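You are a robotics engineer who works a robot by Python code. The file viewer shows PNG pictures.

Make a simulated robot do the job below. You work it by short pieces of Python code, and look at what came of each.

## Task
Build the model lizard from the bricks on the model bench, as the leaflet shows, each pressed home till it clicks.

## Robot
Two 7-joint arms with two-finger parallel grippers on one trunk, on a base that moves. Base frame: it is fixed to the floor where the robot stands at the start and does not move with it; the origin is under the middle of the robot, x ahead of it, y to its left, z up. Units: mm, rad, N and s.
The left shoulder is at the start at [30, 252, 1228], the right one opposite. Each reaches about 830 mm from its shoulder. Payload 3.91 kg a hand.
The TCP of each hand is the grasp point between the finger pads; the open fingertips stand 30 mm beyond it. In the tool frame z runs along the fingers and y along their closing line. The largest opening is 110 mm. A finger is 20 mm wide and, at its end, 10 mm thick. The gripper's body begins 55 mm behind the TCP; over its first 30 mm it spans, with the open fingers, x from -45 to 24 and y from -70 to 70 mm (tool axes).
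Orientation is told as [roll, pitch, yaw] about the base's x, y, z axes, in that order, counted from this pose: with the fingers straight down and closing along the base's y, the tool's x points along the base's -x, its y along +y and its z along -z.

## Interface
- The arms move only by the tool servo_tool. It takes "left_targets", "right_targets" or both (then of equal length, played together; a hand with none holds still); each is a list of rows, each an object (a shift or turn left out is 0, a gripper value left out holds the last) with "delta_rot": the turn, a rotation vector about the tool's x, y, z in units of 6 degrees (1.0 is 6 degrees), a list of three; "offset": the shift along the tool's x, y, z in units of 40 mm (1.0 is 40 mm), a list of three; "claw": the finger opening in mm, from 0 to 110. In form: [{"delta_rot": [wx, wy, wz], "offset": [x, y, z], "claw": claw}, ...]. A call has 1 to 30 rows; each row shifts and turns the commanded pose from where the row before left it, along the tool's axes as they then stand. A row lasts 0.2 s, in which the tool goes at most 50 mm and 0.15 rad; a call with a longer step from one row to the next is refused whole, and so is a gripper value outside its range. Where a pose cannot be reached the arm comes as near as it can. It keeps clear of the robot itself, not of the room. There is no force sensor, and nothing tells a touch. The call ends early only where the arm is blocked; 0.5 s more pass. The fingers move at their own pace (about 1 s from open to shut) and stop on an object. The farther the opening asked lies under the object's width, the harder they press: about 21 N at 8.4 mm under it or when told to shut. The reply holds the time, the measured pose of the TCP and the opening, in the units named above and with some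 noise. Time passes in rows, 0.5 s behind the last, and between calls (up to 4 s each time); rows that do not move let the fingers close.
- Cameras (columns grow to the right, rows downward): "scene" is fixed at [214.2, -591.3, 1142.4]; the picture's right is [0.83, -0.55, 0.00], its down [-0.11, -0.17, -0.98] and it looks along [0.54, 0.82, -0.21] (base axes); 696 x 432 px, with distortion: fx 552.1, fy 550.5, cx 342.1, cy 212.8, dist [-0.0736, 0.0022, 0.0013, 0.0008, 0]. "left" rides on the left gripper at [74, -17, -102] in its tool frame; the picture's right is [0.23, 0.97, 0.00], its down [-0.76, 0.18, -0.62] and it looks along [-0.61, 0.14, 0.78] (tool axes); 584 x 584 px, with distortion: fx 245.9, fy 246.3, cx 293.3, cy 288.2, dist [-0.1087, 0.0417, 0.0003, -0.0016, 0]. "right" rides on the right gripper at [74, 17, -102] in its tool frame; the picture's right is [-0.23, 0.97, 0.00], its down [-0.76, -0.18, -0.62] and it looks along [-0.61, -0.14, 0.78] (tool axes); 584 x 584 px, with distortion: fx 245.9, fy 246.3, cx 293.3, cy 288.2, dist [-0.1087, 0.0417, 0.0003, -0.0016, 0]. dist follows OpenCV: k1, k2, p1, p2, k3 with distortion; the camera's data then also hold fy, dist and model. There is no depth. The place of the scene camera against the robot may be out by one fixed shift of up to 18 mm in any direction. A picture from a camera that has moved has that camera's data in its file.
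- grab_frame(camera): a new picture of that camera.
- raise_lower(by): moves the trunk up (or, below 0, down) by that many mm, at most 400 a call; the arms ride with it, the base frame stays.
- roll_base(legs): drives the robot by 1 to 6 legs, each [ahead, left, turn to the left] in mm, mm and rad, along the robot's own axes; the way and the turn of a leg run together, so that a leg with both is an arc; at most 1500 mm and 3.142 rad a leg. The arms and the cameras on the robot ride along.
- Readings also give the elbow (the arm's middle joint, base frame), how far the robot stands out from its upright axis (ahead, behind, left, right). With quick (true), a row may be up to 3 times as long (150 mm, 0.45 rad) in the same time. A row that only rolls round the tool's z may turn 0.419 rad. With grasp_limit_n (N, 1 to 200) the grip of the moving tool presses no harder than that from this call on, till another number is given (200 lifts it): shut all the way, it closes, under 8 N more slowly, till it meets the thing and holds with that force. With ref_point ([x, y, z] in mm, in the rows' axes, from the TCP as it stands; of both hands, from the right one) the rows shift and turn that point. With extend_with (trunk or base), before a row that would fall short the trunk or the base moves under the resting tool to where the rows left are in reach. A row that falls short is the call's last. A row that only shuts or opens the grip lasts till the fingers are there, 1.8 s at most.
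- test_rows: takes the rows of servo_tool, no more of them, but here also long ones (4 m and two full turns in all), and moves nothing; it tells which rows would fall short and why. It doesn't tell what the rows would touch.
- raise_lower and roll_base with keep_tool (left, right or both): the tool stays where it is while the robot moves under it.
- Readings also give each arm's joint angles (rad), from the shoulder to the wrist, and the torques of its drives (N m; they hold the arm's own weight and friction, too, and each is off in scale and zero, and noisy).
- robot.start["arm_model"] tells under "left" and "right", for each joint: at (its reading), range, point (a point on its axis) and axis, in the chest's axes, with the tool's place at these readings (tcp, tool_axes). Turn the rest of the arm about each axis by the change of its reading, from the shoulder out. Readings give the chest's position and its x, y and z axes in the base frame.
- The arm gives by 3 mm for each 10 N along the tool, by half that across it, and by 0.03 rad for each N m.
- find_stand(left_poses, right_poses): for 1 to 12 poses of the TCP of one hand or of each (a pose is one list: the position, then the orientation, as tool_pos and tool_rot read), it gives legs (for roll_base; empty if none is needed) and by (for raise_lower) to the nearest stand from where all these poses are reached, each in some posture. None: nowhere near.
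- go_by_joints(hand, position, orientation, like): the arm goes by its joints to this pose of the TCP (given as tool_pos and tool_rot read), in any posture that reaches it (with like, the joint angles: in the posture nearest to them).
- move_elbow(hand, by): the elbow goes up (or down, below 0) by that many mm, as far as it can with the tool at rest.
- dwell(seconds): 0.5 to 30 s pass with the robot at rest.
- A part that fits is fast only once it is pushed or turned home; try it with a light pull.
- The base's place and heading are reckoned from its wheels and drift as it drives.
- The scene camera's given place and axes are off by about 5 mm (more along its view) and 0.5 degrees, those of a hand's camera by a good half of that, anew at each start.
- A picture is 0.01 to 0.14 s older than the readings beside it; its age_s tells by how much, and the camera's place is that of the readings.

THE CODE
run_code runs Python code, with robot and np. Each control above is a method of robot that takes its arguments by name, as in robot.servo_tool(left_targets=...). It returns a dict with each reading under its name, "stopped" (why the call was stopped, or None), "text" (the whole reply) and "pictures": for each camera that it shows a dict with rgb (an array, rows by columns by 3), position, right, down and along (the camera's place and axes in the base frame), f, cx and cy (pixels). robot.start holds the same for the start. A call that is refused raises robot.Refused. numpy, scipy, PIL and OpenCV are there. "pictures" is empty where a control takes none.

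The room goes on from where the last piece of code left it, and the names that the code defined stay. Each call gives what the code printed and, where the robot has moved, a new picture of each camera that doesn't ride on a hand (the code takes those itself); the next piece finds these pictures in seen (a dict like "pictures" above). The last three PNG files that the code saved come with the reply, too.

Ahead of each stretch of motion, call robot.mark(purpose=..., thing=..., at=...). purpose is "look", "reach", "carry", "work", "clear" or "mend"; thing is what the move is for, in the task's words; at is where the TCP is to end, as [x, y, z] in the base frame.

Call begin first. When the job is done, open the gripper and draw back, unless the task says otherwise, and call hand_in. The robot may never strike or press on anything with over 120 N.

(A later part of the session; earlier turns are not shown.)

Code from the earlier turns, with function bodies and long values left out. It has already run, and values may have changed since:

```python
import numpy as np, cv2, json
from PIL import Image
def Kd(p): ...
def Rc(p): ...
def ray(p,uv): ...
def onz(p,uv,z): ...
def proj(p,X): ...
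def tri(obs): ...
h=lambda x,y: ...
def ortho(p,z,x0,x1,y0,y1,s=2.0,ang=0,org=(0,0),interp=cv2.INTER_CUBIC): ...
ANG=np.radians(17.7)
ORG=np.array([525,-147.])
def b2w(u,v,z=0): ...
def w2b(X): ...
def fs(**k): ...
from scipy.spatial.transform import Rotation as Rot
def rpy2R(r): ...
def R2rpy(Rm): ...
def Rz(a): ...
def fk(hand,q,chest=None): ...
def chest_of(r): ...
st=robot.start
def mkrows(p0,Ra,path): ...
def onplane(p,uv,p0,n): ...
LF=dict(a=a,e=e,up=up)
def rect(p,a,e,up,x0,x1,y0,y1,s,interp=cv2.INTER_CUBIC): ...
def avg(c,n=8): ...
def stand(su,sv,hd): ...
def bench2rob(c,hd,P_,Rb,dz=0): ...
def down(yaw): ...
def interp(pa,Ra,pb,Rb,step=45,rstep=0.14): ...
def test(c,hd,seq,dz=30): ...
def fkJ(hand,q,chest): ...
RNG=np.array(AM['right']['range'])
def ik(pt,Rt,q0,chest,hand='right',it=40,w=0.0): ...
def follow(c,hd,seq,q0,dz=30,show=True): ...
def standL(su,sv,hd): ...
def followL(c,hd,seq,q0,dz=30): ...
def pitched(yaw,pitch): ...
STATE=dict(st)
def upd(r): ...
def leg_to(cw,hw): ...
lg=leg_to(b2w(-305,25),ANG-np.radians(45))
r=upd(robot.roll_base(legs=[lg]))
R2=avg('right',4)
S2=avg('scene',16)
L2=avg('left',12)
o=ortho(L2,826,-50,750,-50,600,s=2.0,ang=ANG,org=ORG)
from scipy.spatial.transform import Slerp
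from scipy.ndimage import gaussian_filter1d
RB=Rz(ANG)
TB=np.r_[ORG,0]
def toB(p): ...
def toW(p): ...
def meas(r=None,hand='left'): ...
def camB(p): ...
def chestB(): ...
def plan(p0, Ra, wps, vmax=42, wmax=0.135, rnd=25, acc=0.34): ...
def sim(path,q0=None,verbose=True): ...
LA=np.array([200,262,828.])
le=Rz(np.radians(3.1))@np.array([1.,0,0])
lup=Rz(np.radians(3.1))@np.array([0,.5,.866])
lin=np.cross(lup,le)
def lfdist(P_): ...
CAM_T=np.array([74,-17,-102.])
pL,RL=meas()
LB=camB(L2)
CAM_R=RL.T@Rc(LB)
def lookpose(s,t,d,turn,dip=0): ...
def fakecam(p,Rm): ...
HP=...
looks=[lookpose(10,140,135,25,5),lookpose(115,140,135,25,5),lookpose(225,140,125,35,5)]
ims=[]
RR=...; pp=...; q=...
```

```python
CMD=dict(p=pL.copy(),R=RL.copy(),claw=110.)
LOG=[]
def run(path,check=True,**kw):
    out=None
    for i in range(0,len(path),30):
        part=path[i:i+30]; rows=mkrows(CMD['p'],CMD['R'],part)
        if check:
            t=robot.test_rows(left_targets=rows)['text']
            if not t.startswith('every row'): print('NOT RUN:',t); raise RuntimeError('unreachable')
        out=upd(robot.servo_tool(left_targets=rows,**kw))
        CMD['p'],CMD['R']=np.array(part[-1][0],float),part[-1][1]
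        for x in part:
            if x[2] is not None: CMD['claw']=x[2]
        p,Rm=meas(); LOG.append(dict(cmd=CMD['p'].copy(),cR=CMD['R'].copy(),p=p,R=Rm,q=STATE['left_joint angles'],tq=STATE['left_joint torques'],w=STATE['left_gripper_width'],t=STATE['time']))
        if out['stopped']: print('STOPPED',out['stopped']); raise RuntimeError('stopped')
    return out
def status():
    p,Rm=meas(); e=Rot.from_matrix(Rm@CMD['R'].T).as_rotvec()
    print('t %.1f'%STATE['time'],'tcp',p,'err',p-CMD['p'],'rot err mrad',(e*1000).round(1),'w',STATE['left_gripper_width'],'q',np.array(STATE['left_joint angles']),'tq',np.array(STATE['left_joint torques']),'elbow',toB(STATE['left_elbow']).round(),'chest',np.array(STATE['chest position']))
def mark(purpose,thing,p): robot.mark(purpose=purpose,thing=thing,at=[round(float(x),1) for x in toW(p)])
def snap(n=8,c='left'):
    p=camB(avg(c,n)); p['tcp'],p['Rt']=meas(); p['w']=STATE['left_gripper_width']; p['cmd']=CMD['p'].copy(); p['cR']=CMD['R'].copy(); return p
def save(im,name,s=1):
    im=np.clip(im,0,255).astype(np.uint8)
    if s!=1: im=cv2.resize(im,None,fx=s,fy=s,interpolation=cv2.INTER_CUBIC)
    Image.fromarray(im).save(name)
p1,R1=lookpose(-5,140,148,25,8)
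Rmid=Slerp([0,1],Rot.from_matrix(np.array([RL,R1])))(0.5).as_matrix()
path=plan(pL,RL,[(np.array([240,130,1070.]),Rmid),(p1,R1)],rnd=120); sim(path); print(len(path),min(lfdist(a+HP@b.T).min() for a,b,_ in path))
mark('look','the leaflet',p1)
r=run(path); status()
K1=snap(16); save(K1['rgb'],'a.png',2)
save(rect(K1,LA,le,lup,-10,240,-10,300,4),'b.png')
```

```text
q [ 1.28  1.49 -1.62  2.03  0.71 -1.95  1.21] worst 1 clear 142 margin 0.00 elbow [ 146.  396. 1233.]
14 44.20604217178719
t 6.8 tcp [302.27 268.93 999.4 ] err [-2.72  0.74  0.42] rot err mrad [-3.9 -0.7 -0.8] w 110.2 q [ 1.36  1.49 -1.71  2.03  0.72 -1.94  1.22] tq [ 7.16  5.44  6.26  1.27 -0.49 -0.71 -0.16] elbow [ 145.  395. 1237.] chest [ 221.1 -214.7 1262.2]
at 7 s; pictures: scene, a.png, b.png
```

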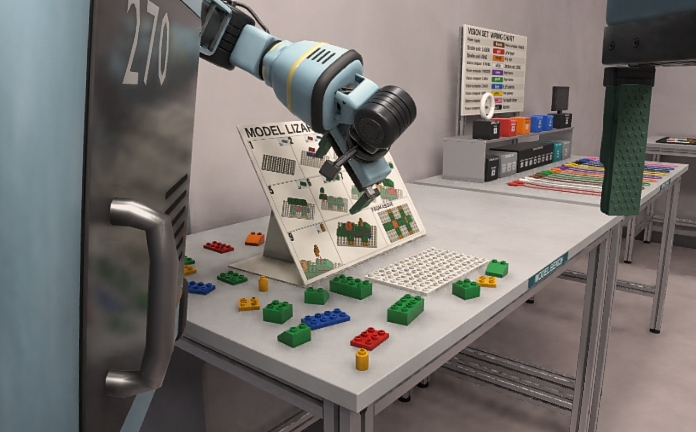

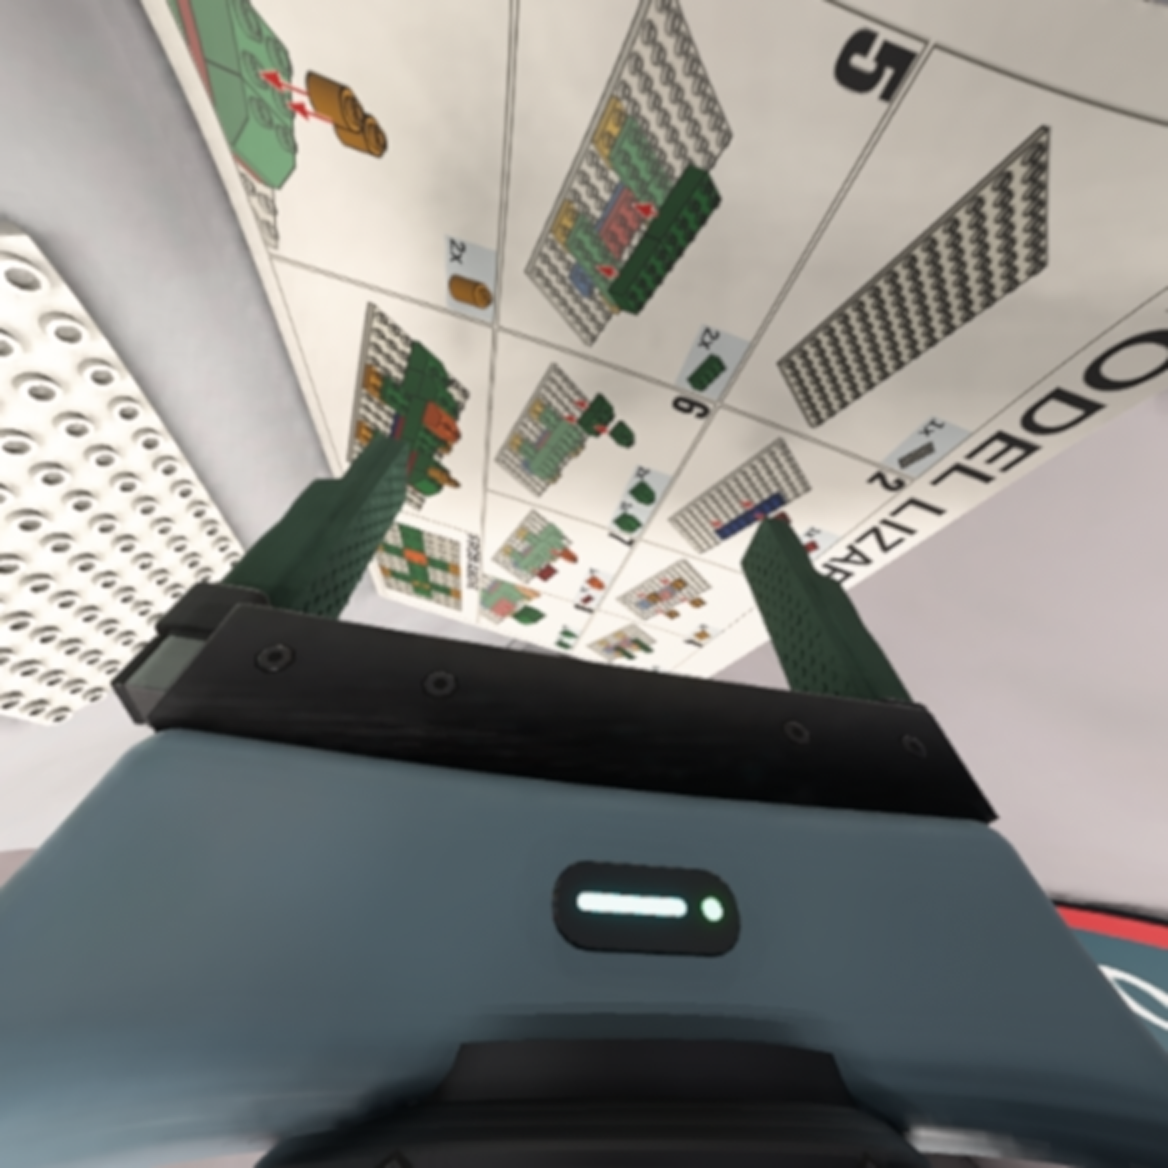

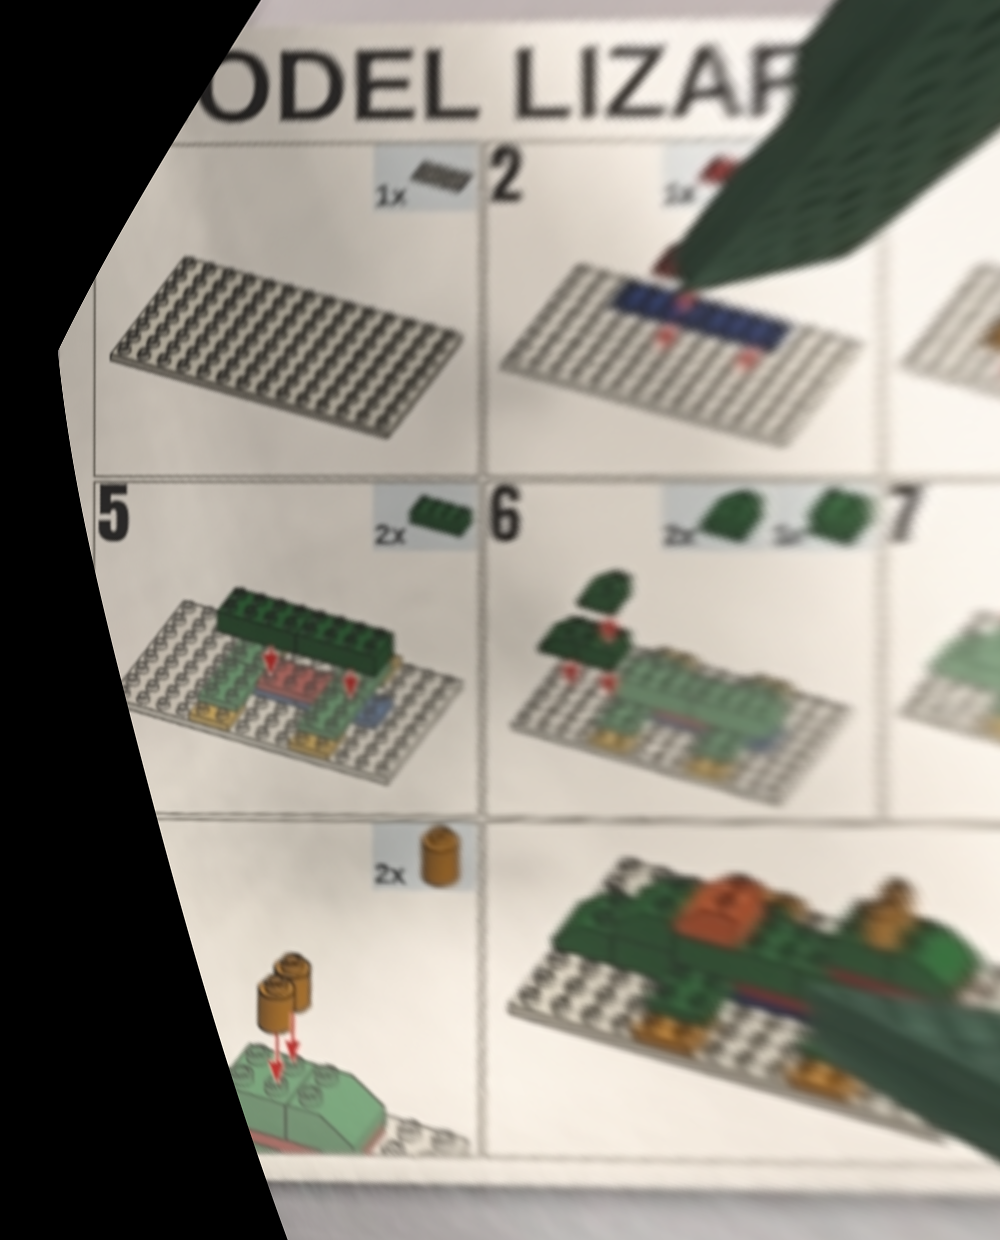

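```python
KS=[K1]
seq=[lookpose(98,135,135,24,5),lookpose(195,140,128,27,5),lookpose(270,145,112,40,5)]
q=None;pp,RR=CMD['p'],CMD['R']
for p,Rm in seq:
    path=plan(pp,RR,[(p,Rm)]); q=sim(path,q); print(p,min(lfdist(a+HP@b.T).min() for a,b,_ in path)); pp,RR=p,Rm
print(robot.test_rows(left_targets=mkrows(CMD['p'],CMD['R'],[(p,Rm,None) for p,Rm in seq]))['text'])
for p,Rm in seq[:2]:
    mark('look','the leaflet',p); run(plan(CMD['p'],CMD['R'],[(p,Rm)])); status(); KS.append(snap(20))
def sharpen(p,sig=0.95,k=0.004):
    im=p['rgb'].astype(np.float32); n=im.shape[0]; f=np.fft.fftfreq(n); H=np.exp(-2*(np.pi*sig)**2*(f[:,None]**2+f[None]**2))
    G=H/(H*H+k)*(1+k); q=dict(p); q['rgb']=np.clip(np.real(np.fft.ifft2(np.fft.fft2(im,axes=(0,1))*G[...,None],axes=(0,1))),0,255).astype(np.float32); return q
save(rect(sharpen(KS[1]),LA,le,lup,105,215,90,265,9),'a.png')
save(rect(sharpen(KS[2]),LA,le,lup,205,315,90,265,9),'b.png')
save(rect(sharpen(KS[1]),LA,le,lup,105,275,0,100,9),'c.png')
```

```text
q [ 1.38  1.36 -1.7   1.59  0.68 -1.77  0.97] worst 0 clear 143 margin 0.08 elbow [ 168.  360. 1224.]
[406.14 285.2  990.15] 33.218858964830595
q [ 1.4   1.19 -1.69  1.12  0.64 -1.52  0.75] worst 0 clear 145 margin 0.26 elbow [ 190.  308. 1211.]
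[505.94 294.42 994.31] 32.195442624954
q [ 1.39  1.03 -1.7   0.72  0.54 -1.14  0.65] worst 0 clear 163 margin 0.53 elbow [ 201.  260. 1197.]
[ 591.12  293.5  1005.96] 33.51174557152404
every row is in reach
t 8.4 tcp [404.23 286.78 988.9 ] err [-1.91  1.58 -1.25] rot err mrad [-0.2 -1.5  1.8] w 110.2 q [ 1.35  1.36 -1.67  1.59  0.67 -1.77  0.97] tq [10.    5.88  6.46  0.54 -0.66 -0.7  -0.12] elbow [ 164.  363. 1222.] chest [ 220.9 -214.7 1262.2]
t 9.9 tcp [504.85 294.87 994.  ] err [-1.09  0.45 -0.31] rot err mrad [ 2.8 -3.7  0.4] w 110.2 q [ 1.41  1.19 -1.69  1.13  0.64 -1.52  0.75] tq [11.58  5.16  5.52 -0.42 -0.75 -0.43 -0.09] elbow [ 189.  310. 1212.] chest [ 220.6 -215.2 1259.2]
at 10 s; pictures: scene, a.png, b.png, c.png
```

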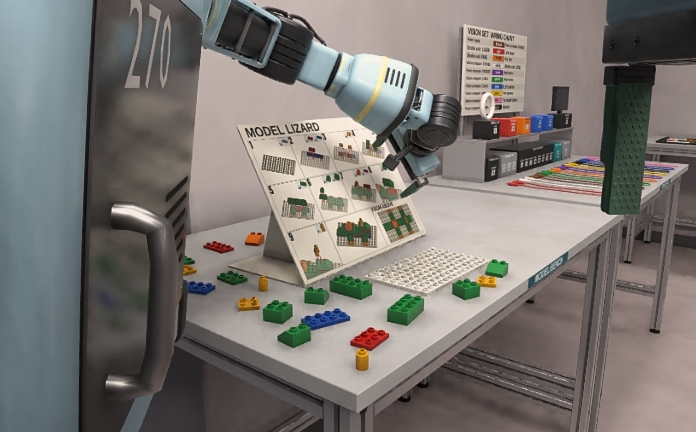

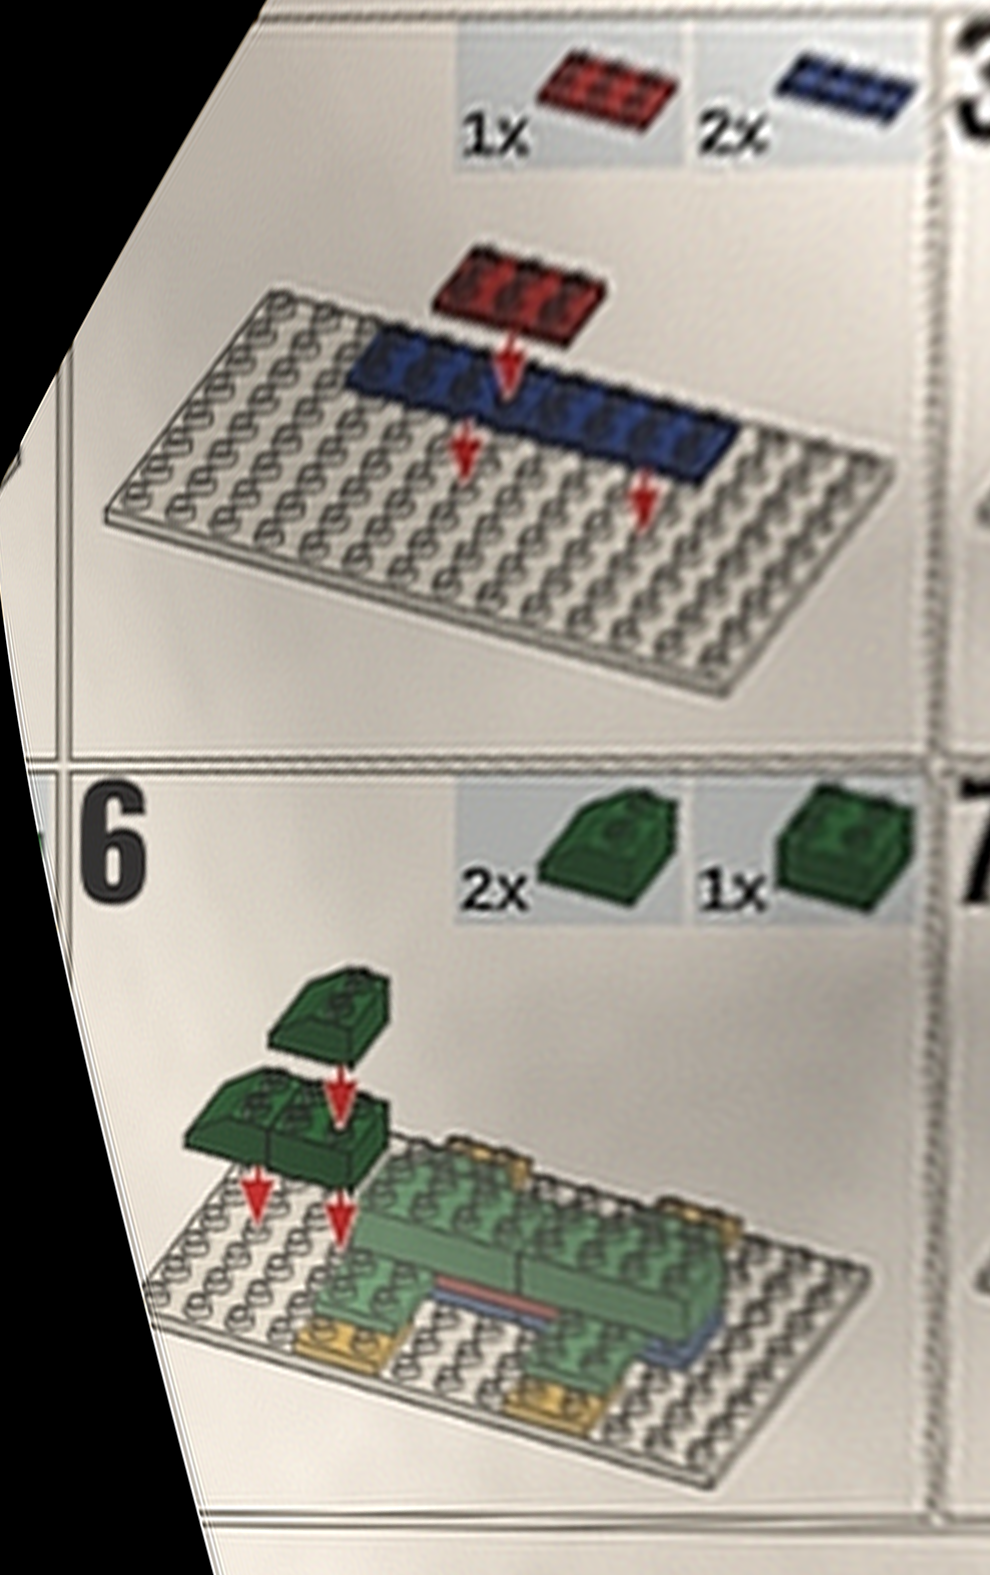

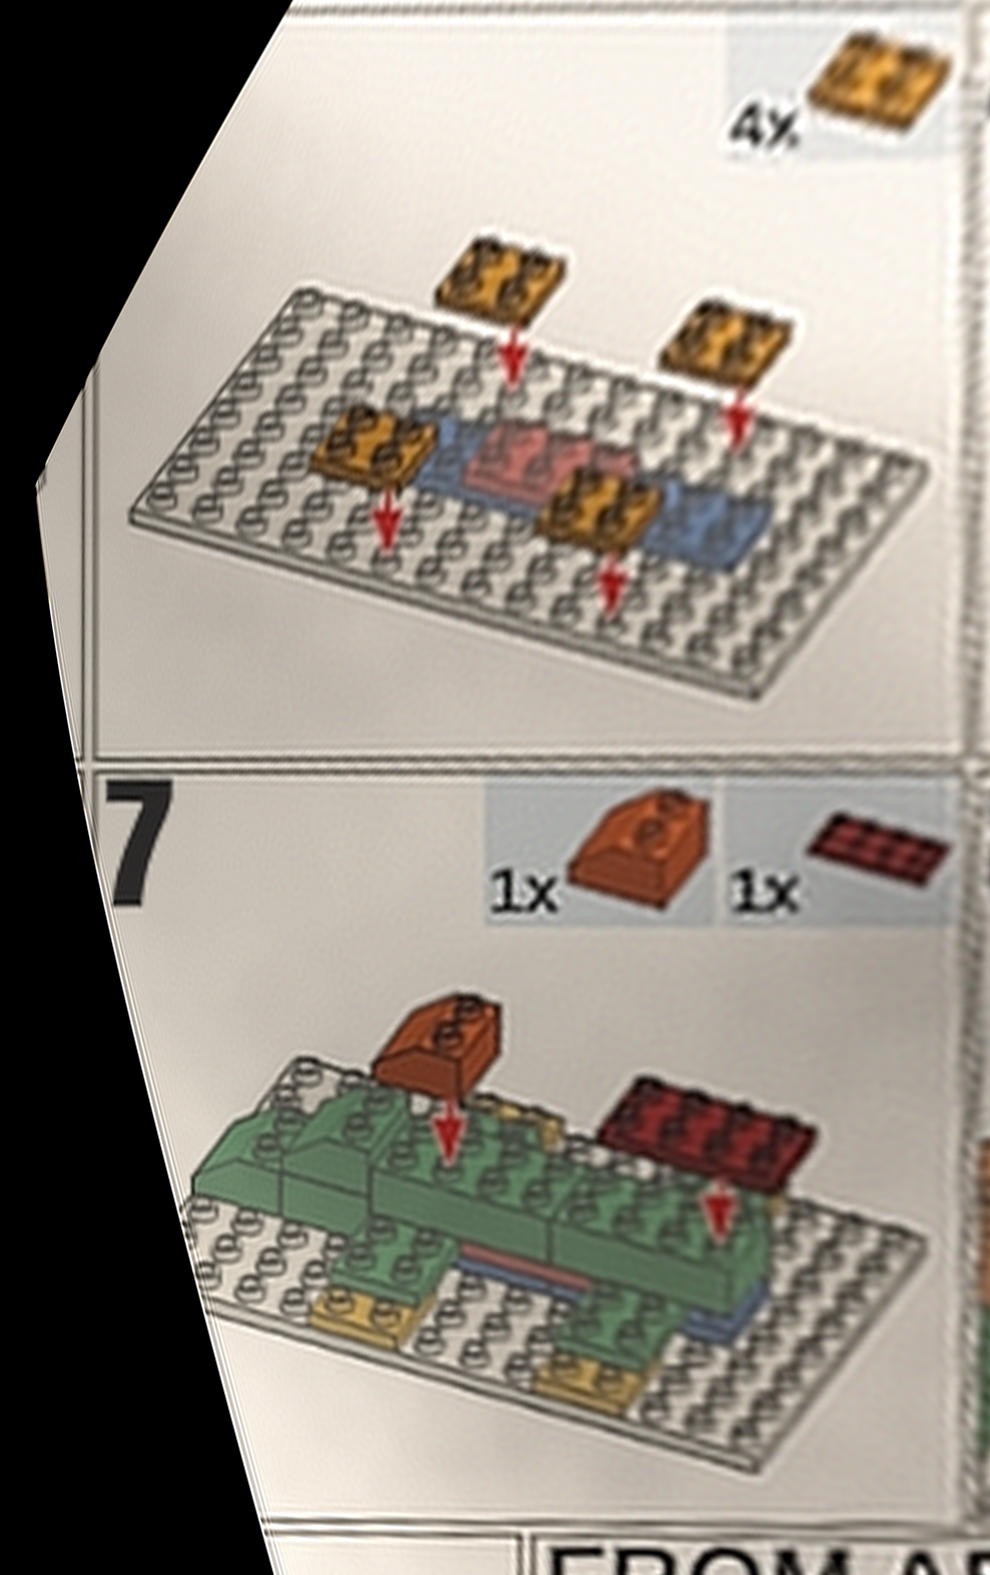

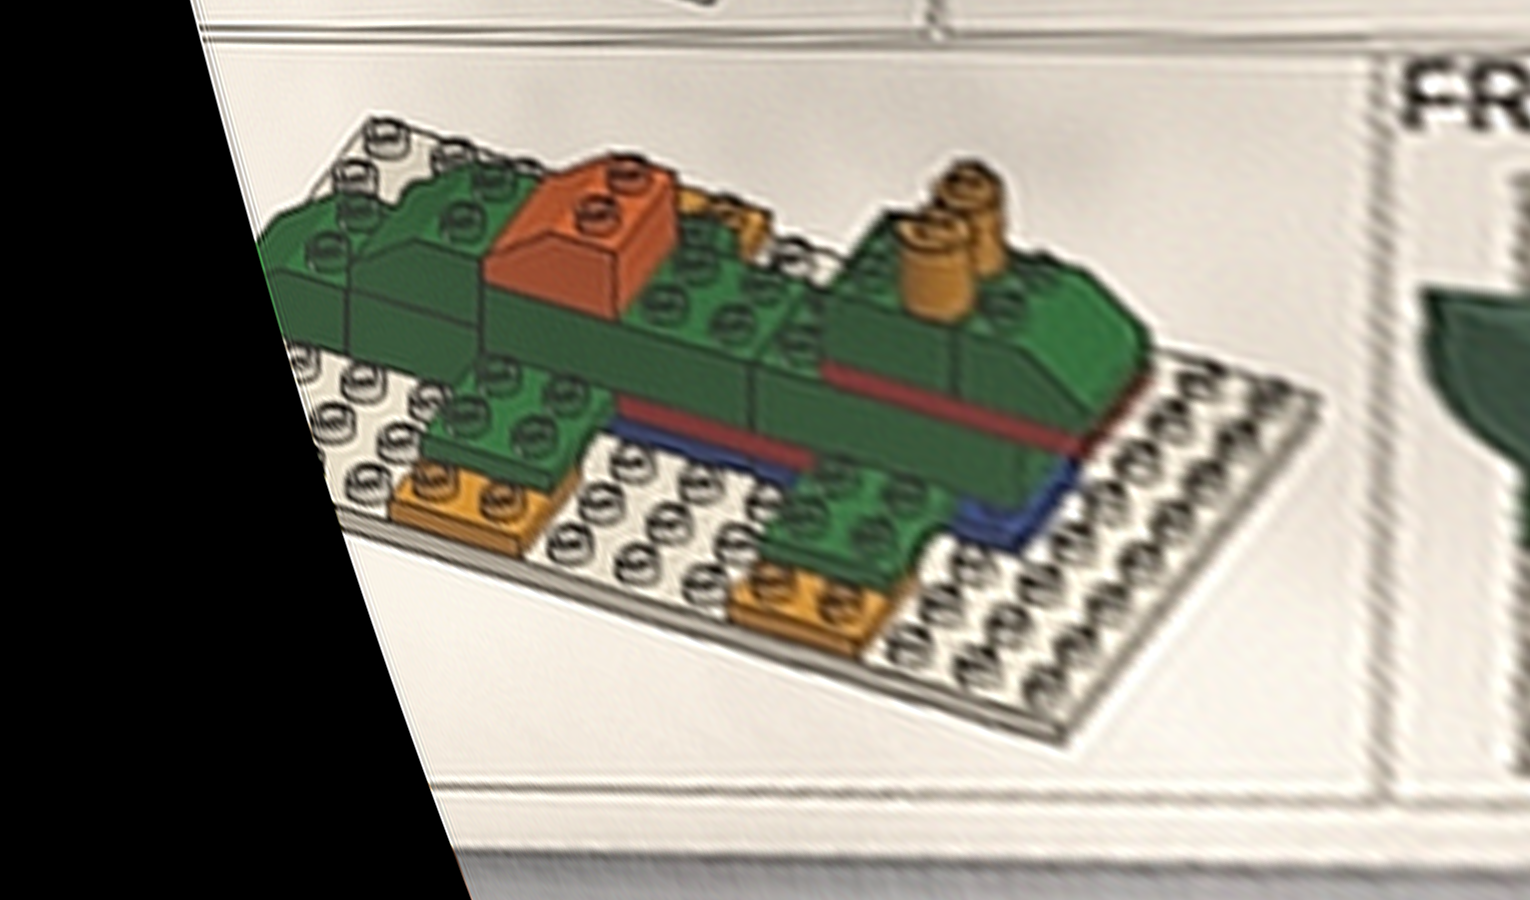

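```python
save(rect(sharpen(KS[2]),LA,le,lup,305,415,90,265,8),'a.png')
save(rect(sharpen(KS[2]),LA,le,lup,255,415,0,100,9),'b.png')
save(rect(sharpen(KS[0]),LA,le,lup,5,115,0,180,8),'c.png')
```

```text
at 10 s; pictures: a.png, b.png, c.png
```

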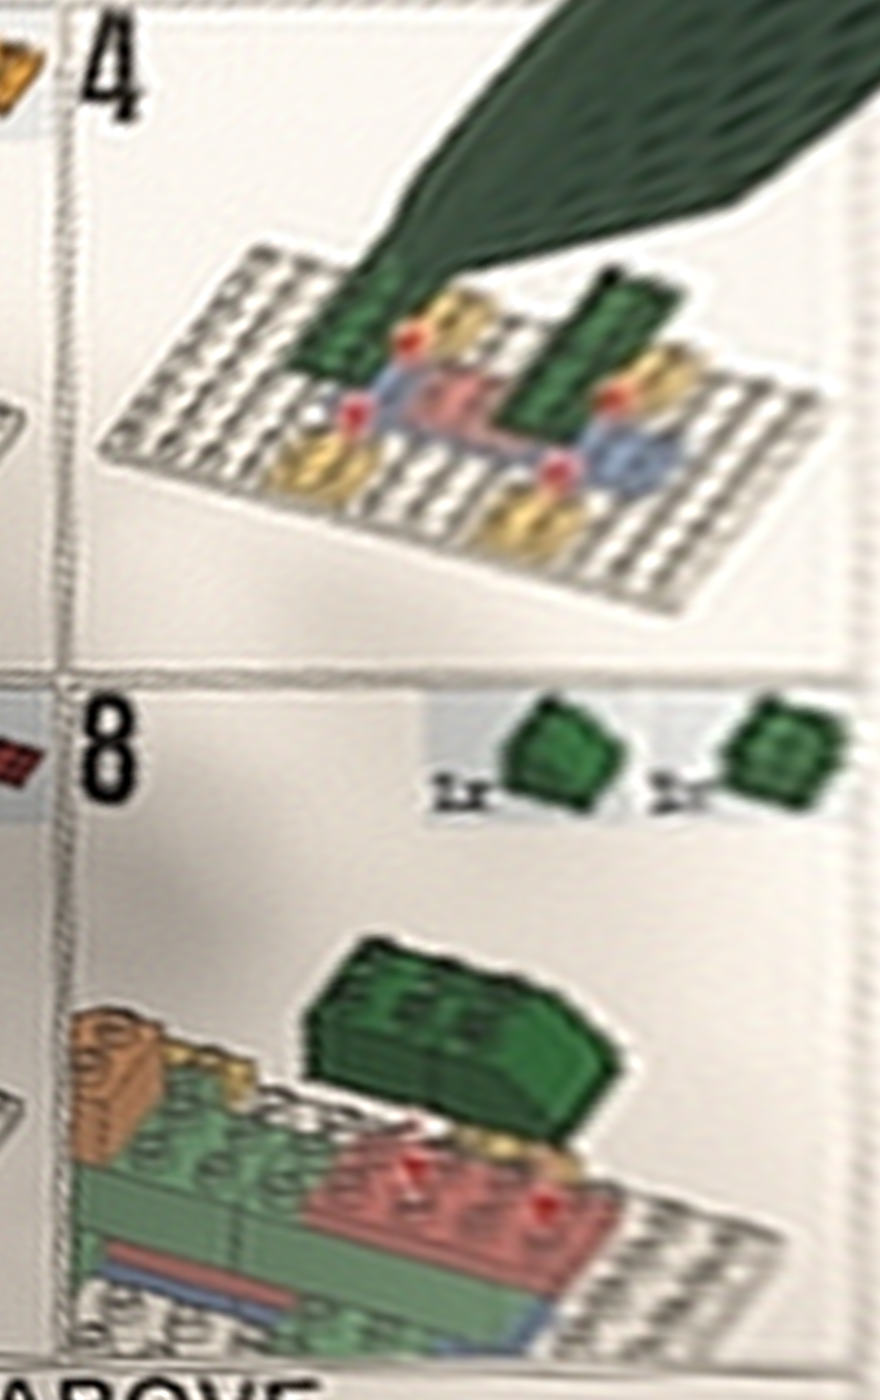

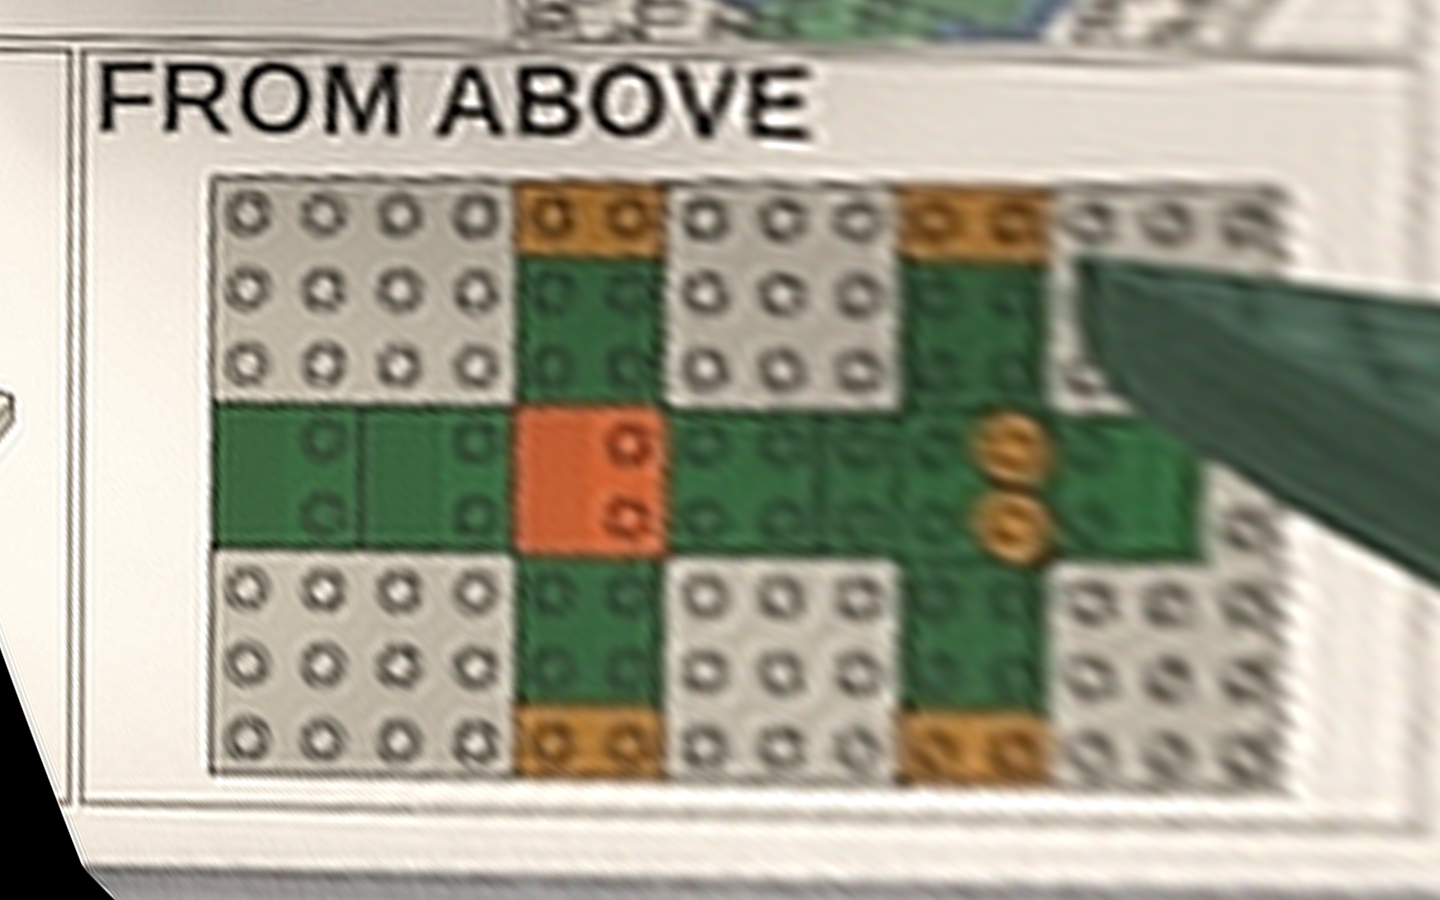

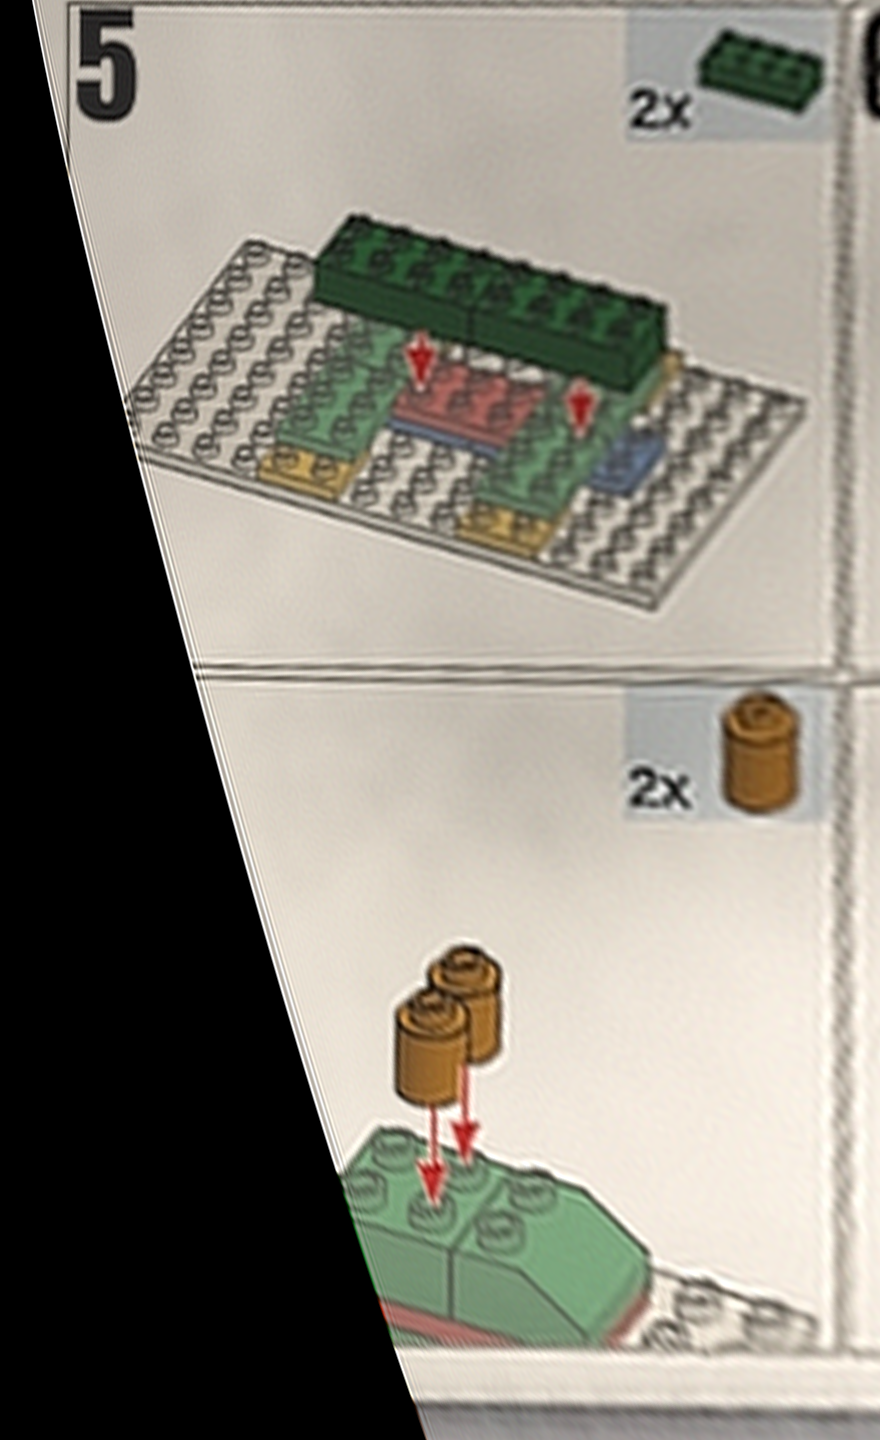

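```python
import time, os; print(os.cpu_count())
try:
    import numba; print('numba')
except Exception as e: print(e)
def withclaw(path,claw,i0=0):
    return [(p,Rm,claw if i>=i0 else c) for i,(p,Rm,c) in enumerate(path)]
tp=np.array([410,151,905.])
path=withclaw(plan(CMD['p'],CMD['R'],[(tp,down(0))]),52); sim(path); print(min(lfdist(a+HP@b.T).min() for a,b,_ in path))
mark('reach','blue 2x4 plate',[120,147,900])
run(path); status()
B1=snap(16); save(sharpen(B1)['rgb'][:400],'a.png',3)
```

```text
2
No module named 'numba'
q [ 1.24  1.24 -1.44  1.23  1.53 -1.23  0.76] worst 0 clear 140 margin 0.49 elbow [ 180.  328. 1199.]
32.682909576164136
t 12.4 tcp [408.7  152.46 904.2 ] err [-1.3   1.46 -0.8 ] rot err mrad [ 5.  -1.   5.1] w 51.7 q [ 1.22  1.24 -1.43  1.23  1.52 -1.23  0.76] tq [10.88  7.41  6.43  0.18  0.05 -0.1  -0.18] elbow [ 180.  329. 1199.] chest [ 218.3 -214.1 1262.7]
at 12 s; pictures: scene, a.png
```

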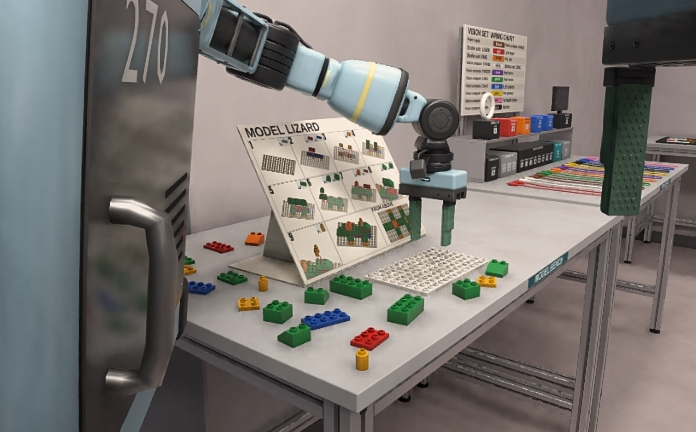

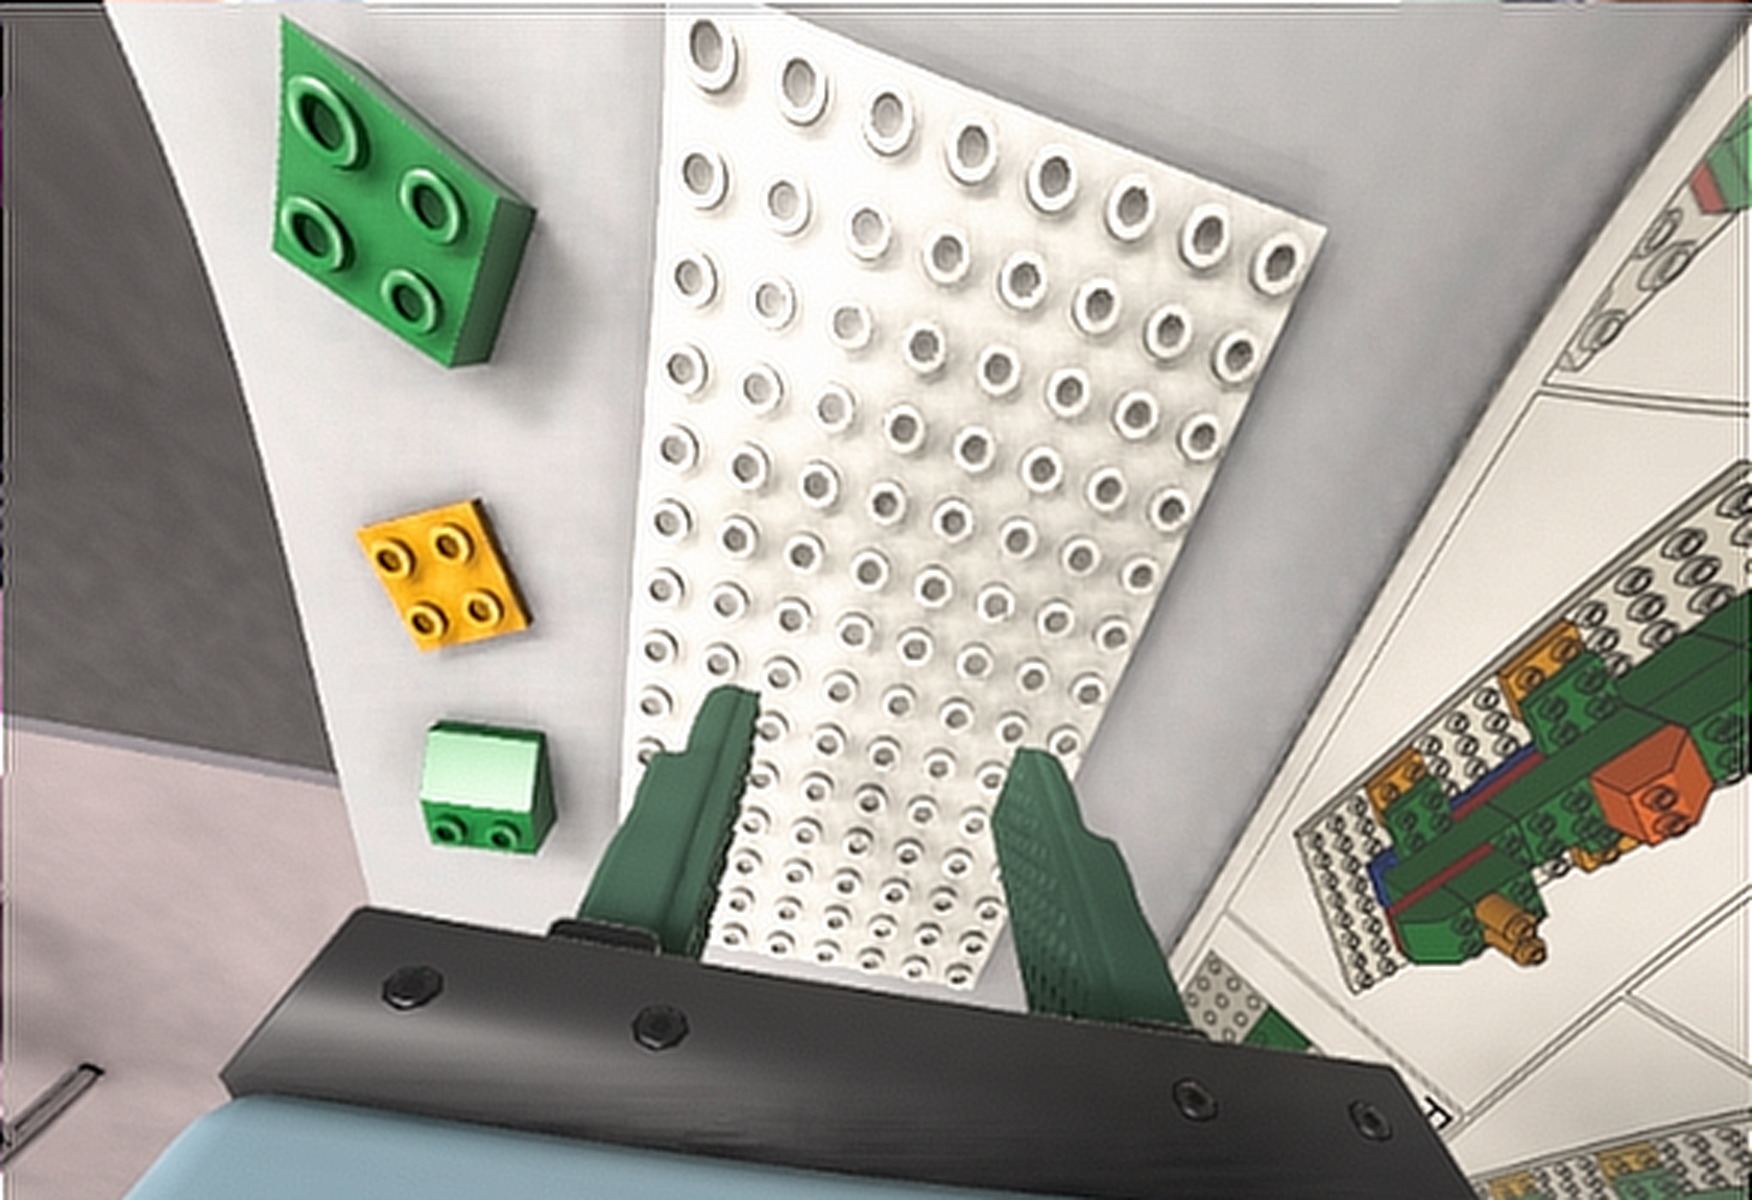

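```python
from scipy.ndimage import map_coordinates, gaussian_filter
def sharpen(p,sig=0.95,k=0.01):
    im=np.pad(p['rgb'].astype(np.float32),((12,12),(12,12),(0,0)),mode='edge'); n=im.shape[0]; f=np.fft.fftfreq(n); H=np.exp(-2*(np.pi*sig)**2*(f[:,None]**2+f[None]**2))
    G=H/(H*H+k)*(1+k); q=dict(p); q['rgb']=np.real(np.fft.ifft2(np.fft.fft2(im,axes=(0,1))*G[...,None],axes=(0,1)))[12:-12,12:-12].astype(np.float32); return q
def avg(c,n=8):
    ps=[robot.grab_frame(camera=c)['pictures'][c] for i in range(n)]
    p=dict(ps[0]); p['rgb']=np.mean([q['rgb'].astype(np.float32) for q in ps],0)
    for k in ['position','right','down','along']: p[k]=np.mean([q[k] for q in ps],0)
    p['sd']=np.std([q['position'] for q in ps],0)
    return p
B1=snap(24); print(B1['sd'],B1['position'],B1['Rt'].T@(B1['position']-B1['tcp']))
KK,DD=Kd(B1)
t3=lambda x,y:((x-1)/3,(y-1)/3)
pts={(0,0):(708,47),(0,7):(1280,263),(1,0):(699,176),(5,0):(670,521),(5,7):(1113,636),(3,3):(903,427),(13,7):(958,973),(13,2):(732,935),(9,4):(871,800)}
obj=np.array([[8+16*c,8+16*r_,3.4] for c,r_ in pts],float); img=np.array([t3(*v) for v in pts.values()])
ok,rv,tv=cv2.solvePnP(obj,img,KK,DD); print(np.round(cv2.projectPoints(obj,rv,tv,KK,DD)[0][:,0]-img,1).T)
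Rcp=cv2.Rodrigues(rv)[0]; tcp_=tv.ravel()
print('plate origin',Rc(B1)@tcp_+B1['position'],'rot',np.degrees(Rot.from_matrix(Rc(B1)@Rcp).as_rotvec()))
sh=sharpen(B1,k=0.004)
save(sh['rgb'][0:130,80:270],'a.png',8); save(sh['rgb'][150:340,110:410],'b.png',6)
```

```text
[0. 0. 0.] [ 334.41  135.44 1005.8 ] [  74.27  -16.13 -101.76]
[[-0.2 -0.3  0.2 -0.5  0.1  0.4  0.2  0.5 -0.2]
 [ 0.2  0.1 -0.7  0.1  0.   0.3  0.4 -0.4 -0.1]]
plate origin [297.66  90.73 822.47] rot [ 0.03  0.12 -0.97]
at 12 s; pictures: a.png, b.png
```

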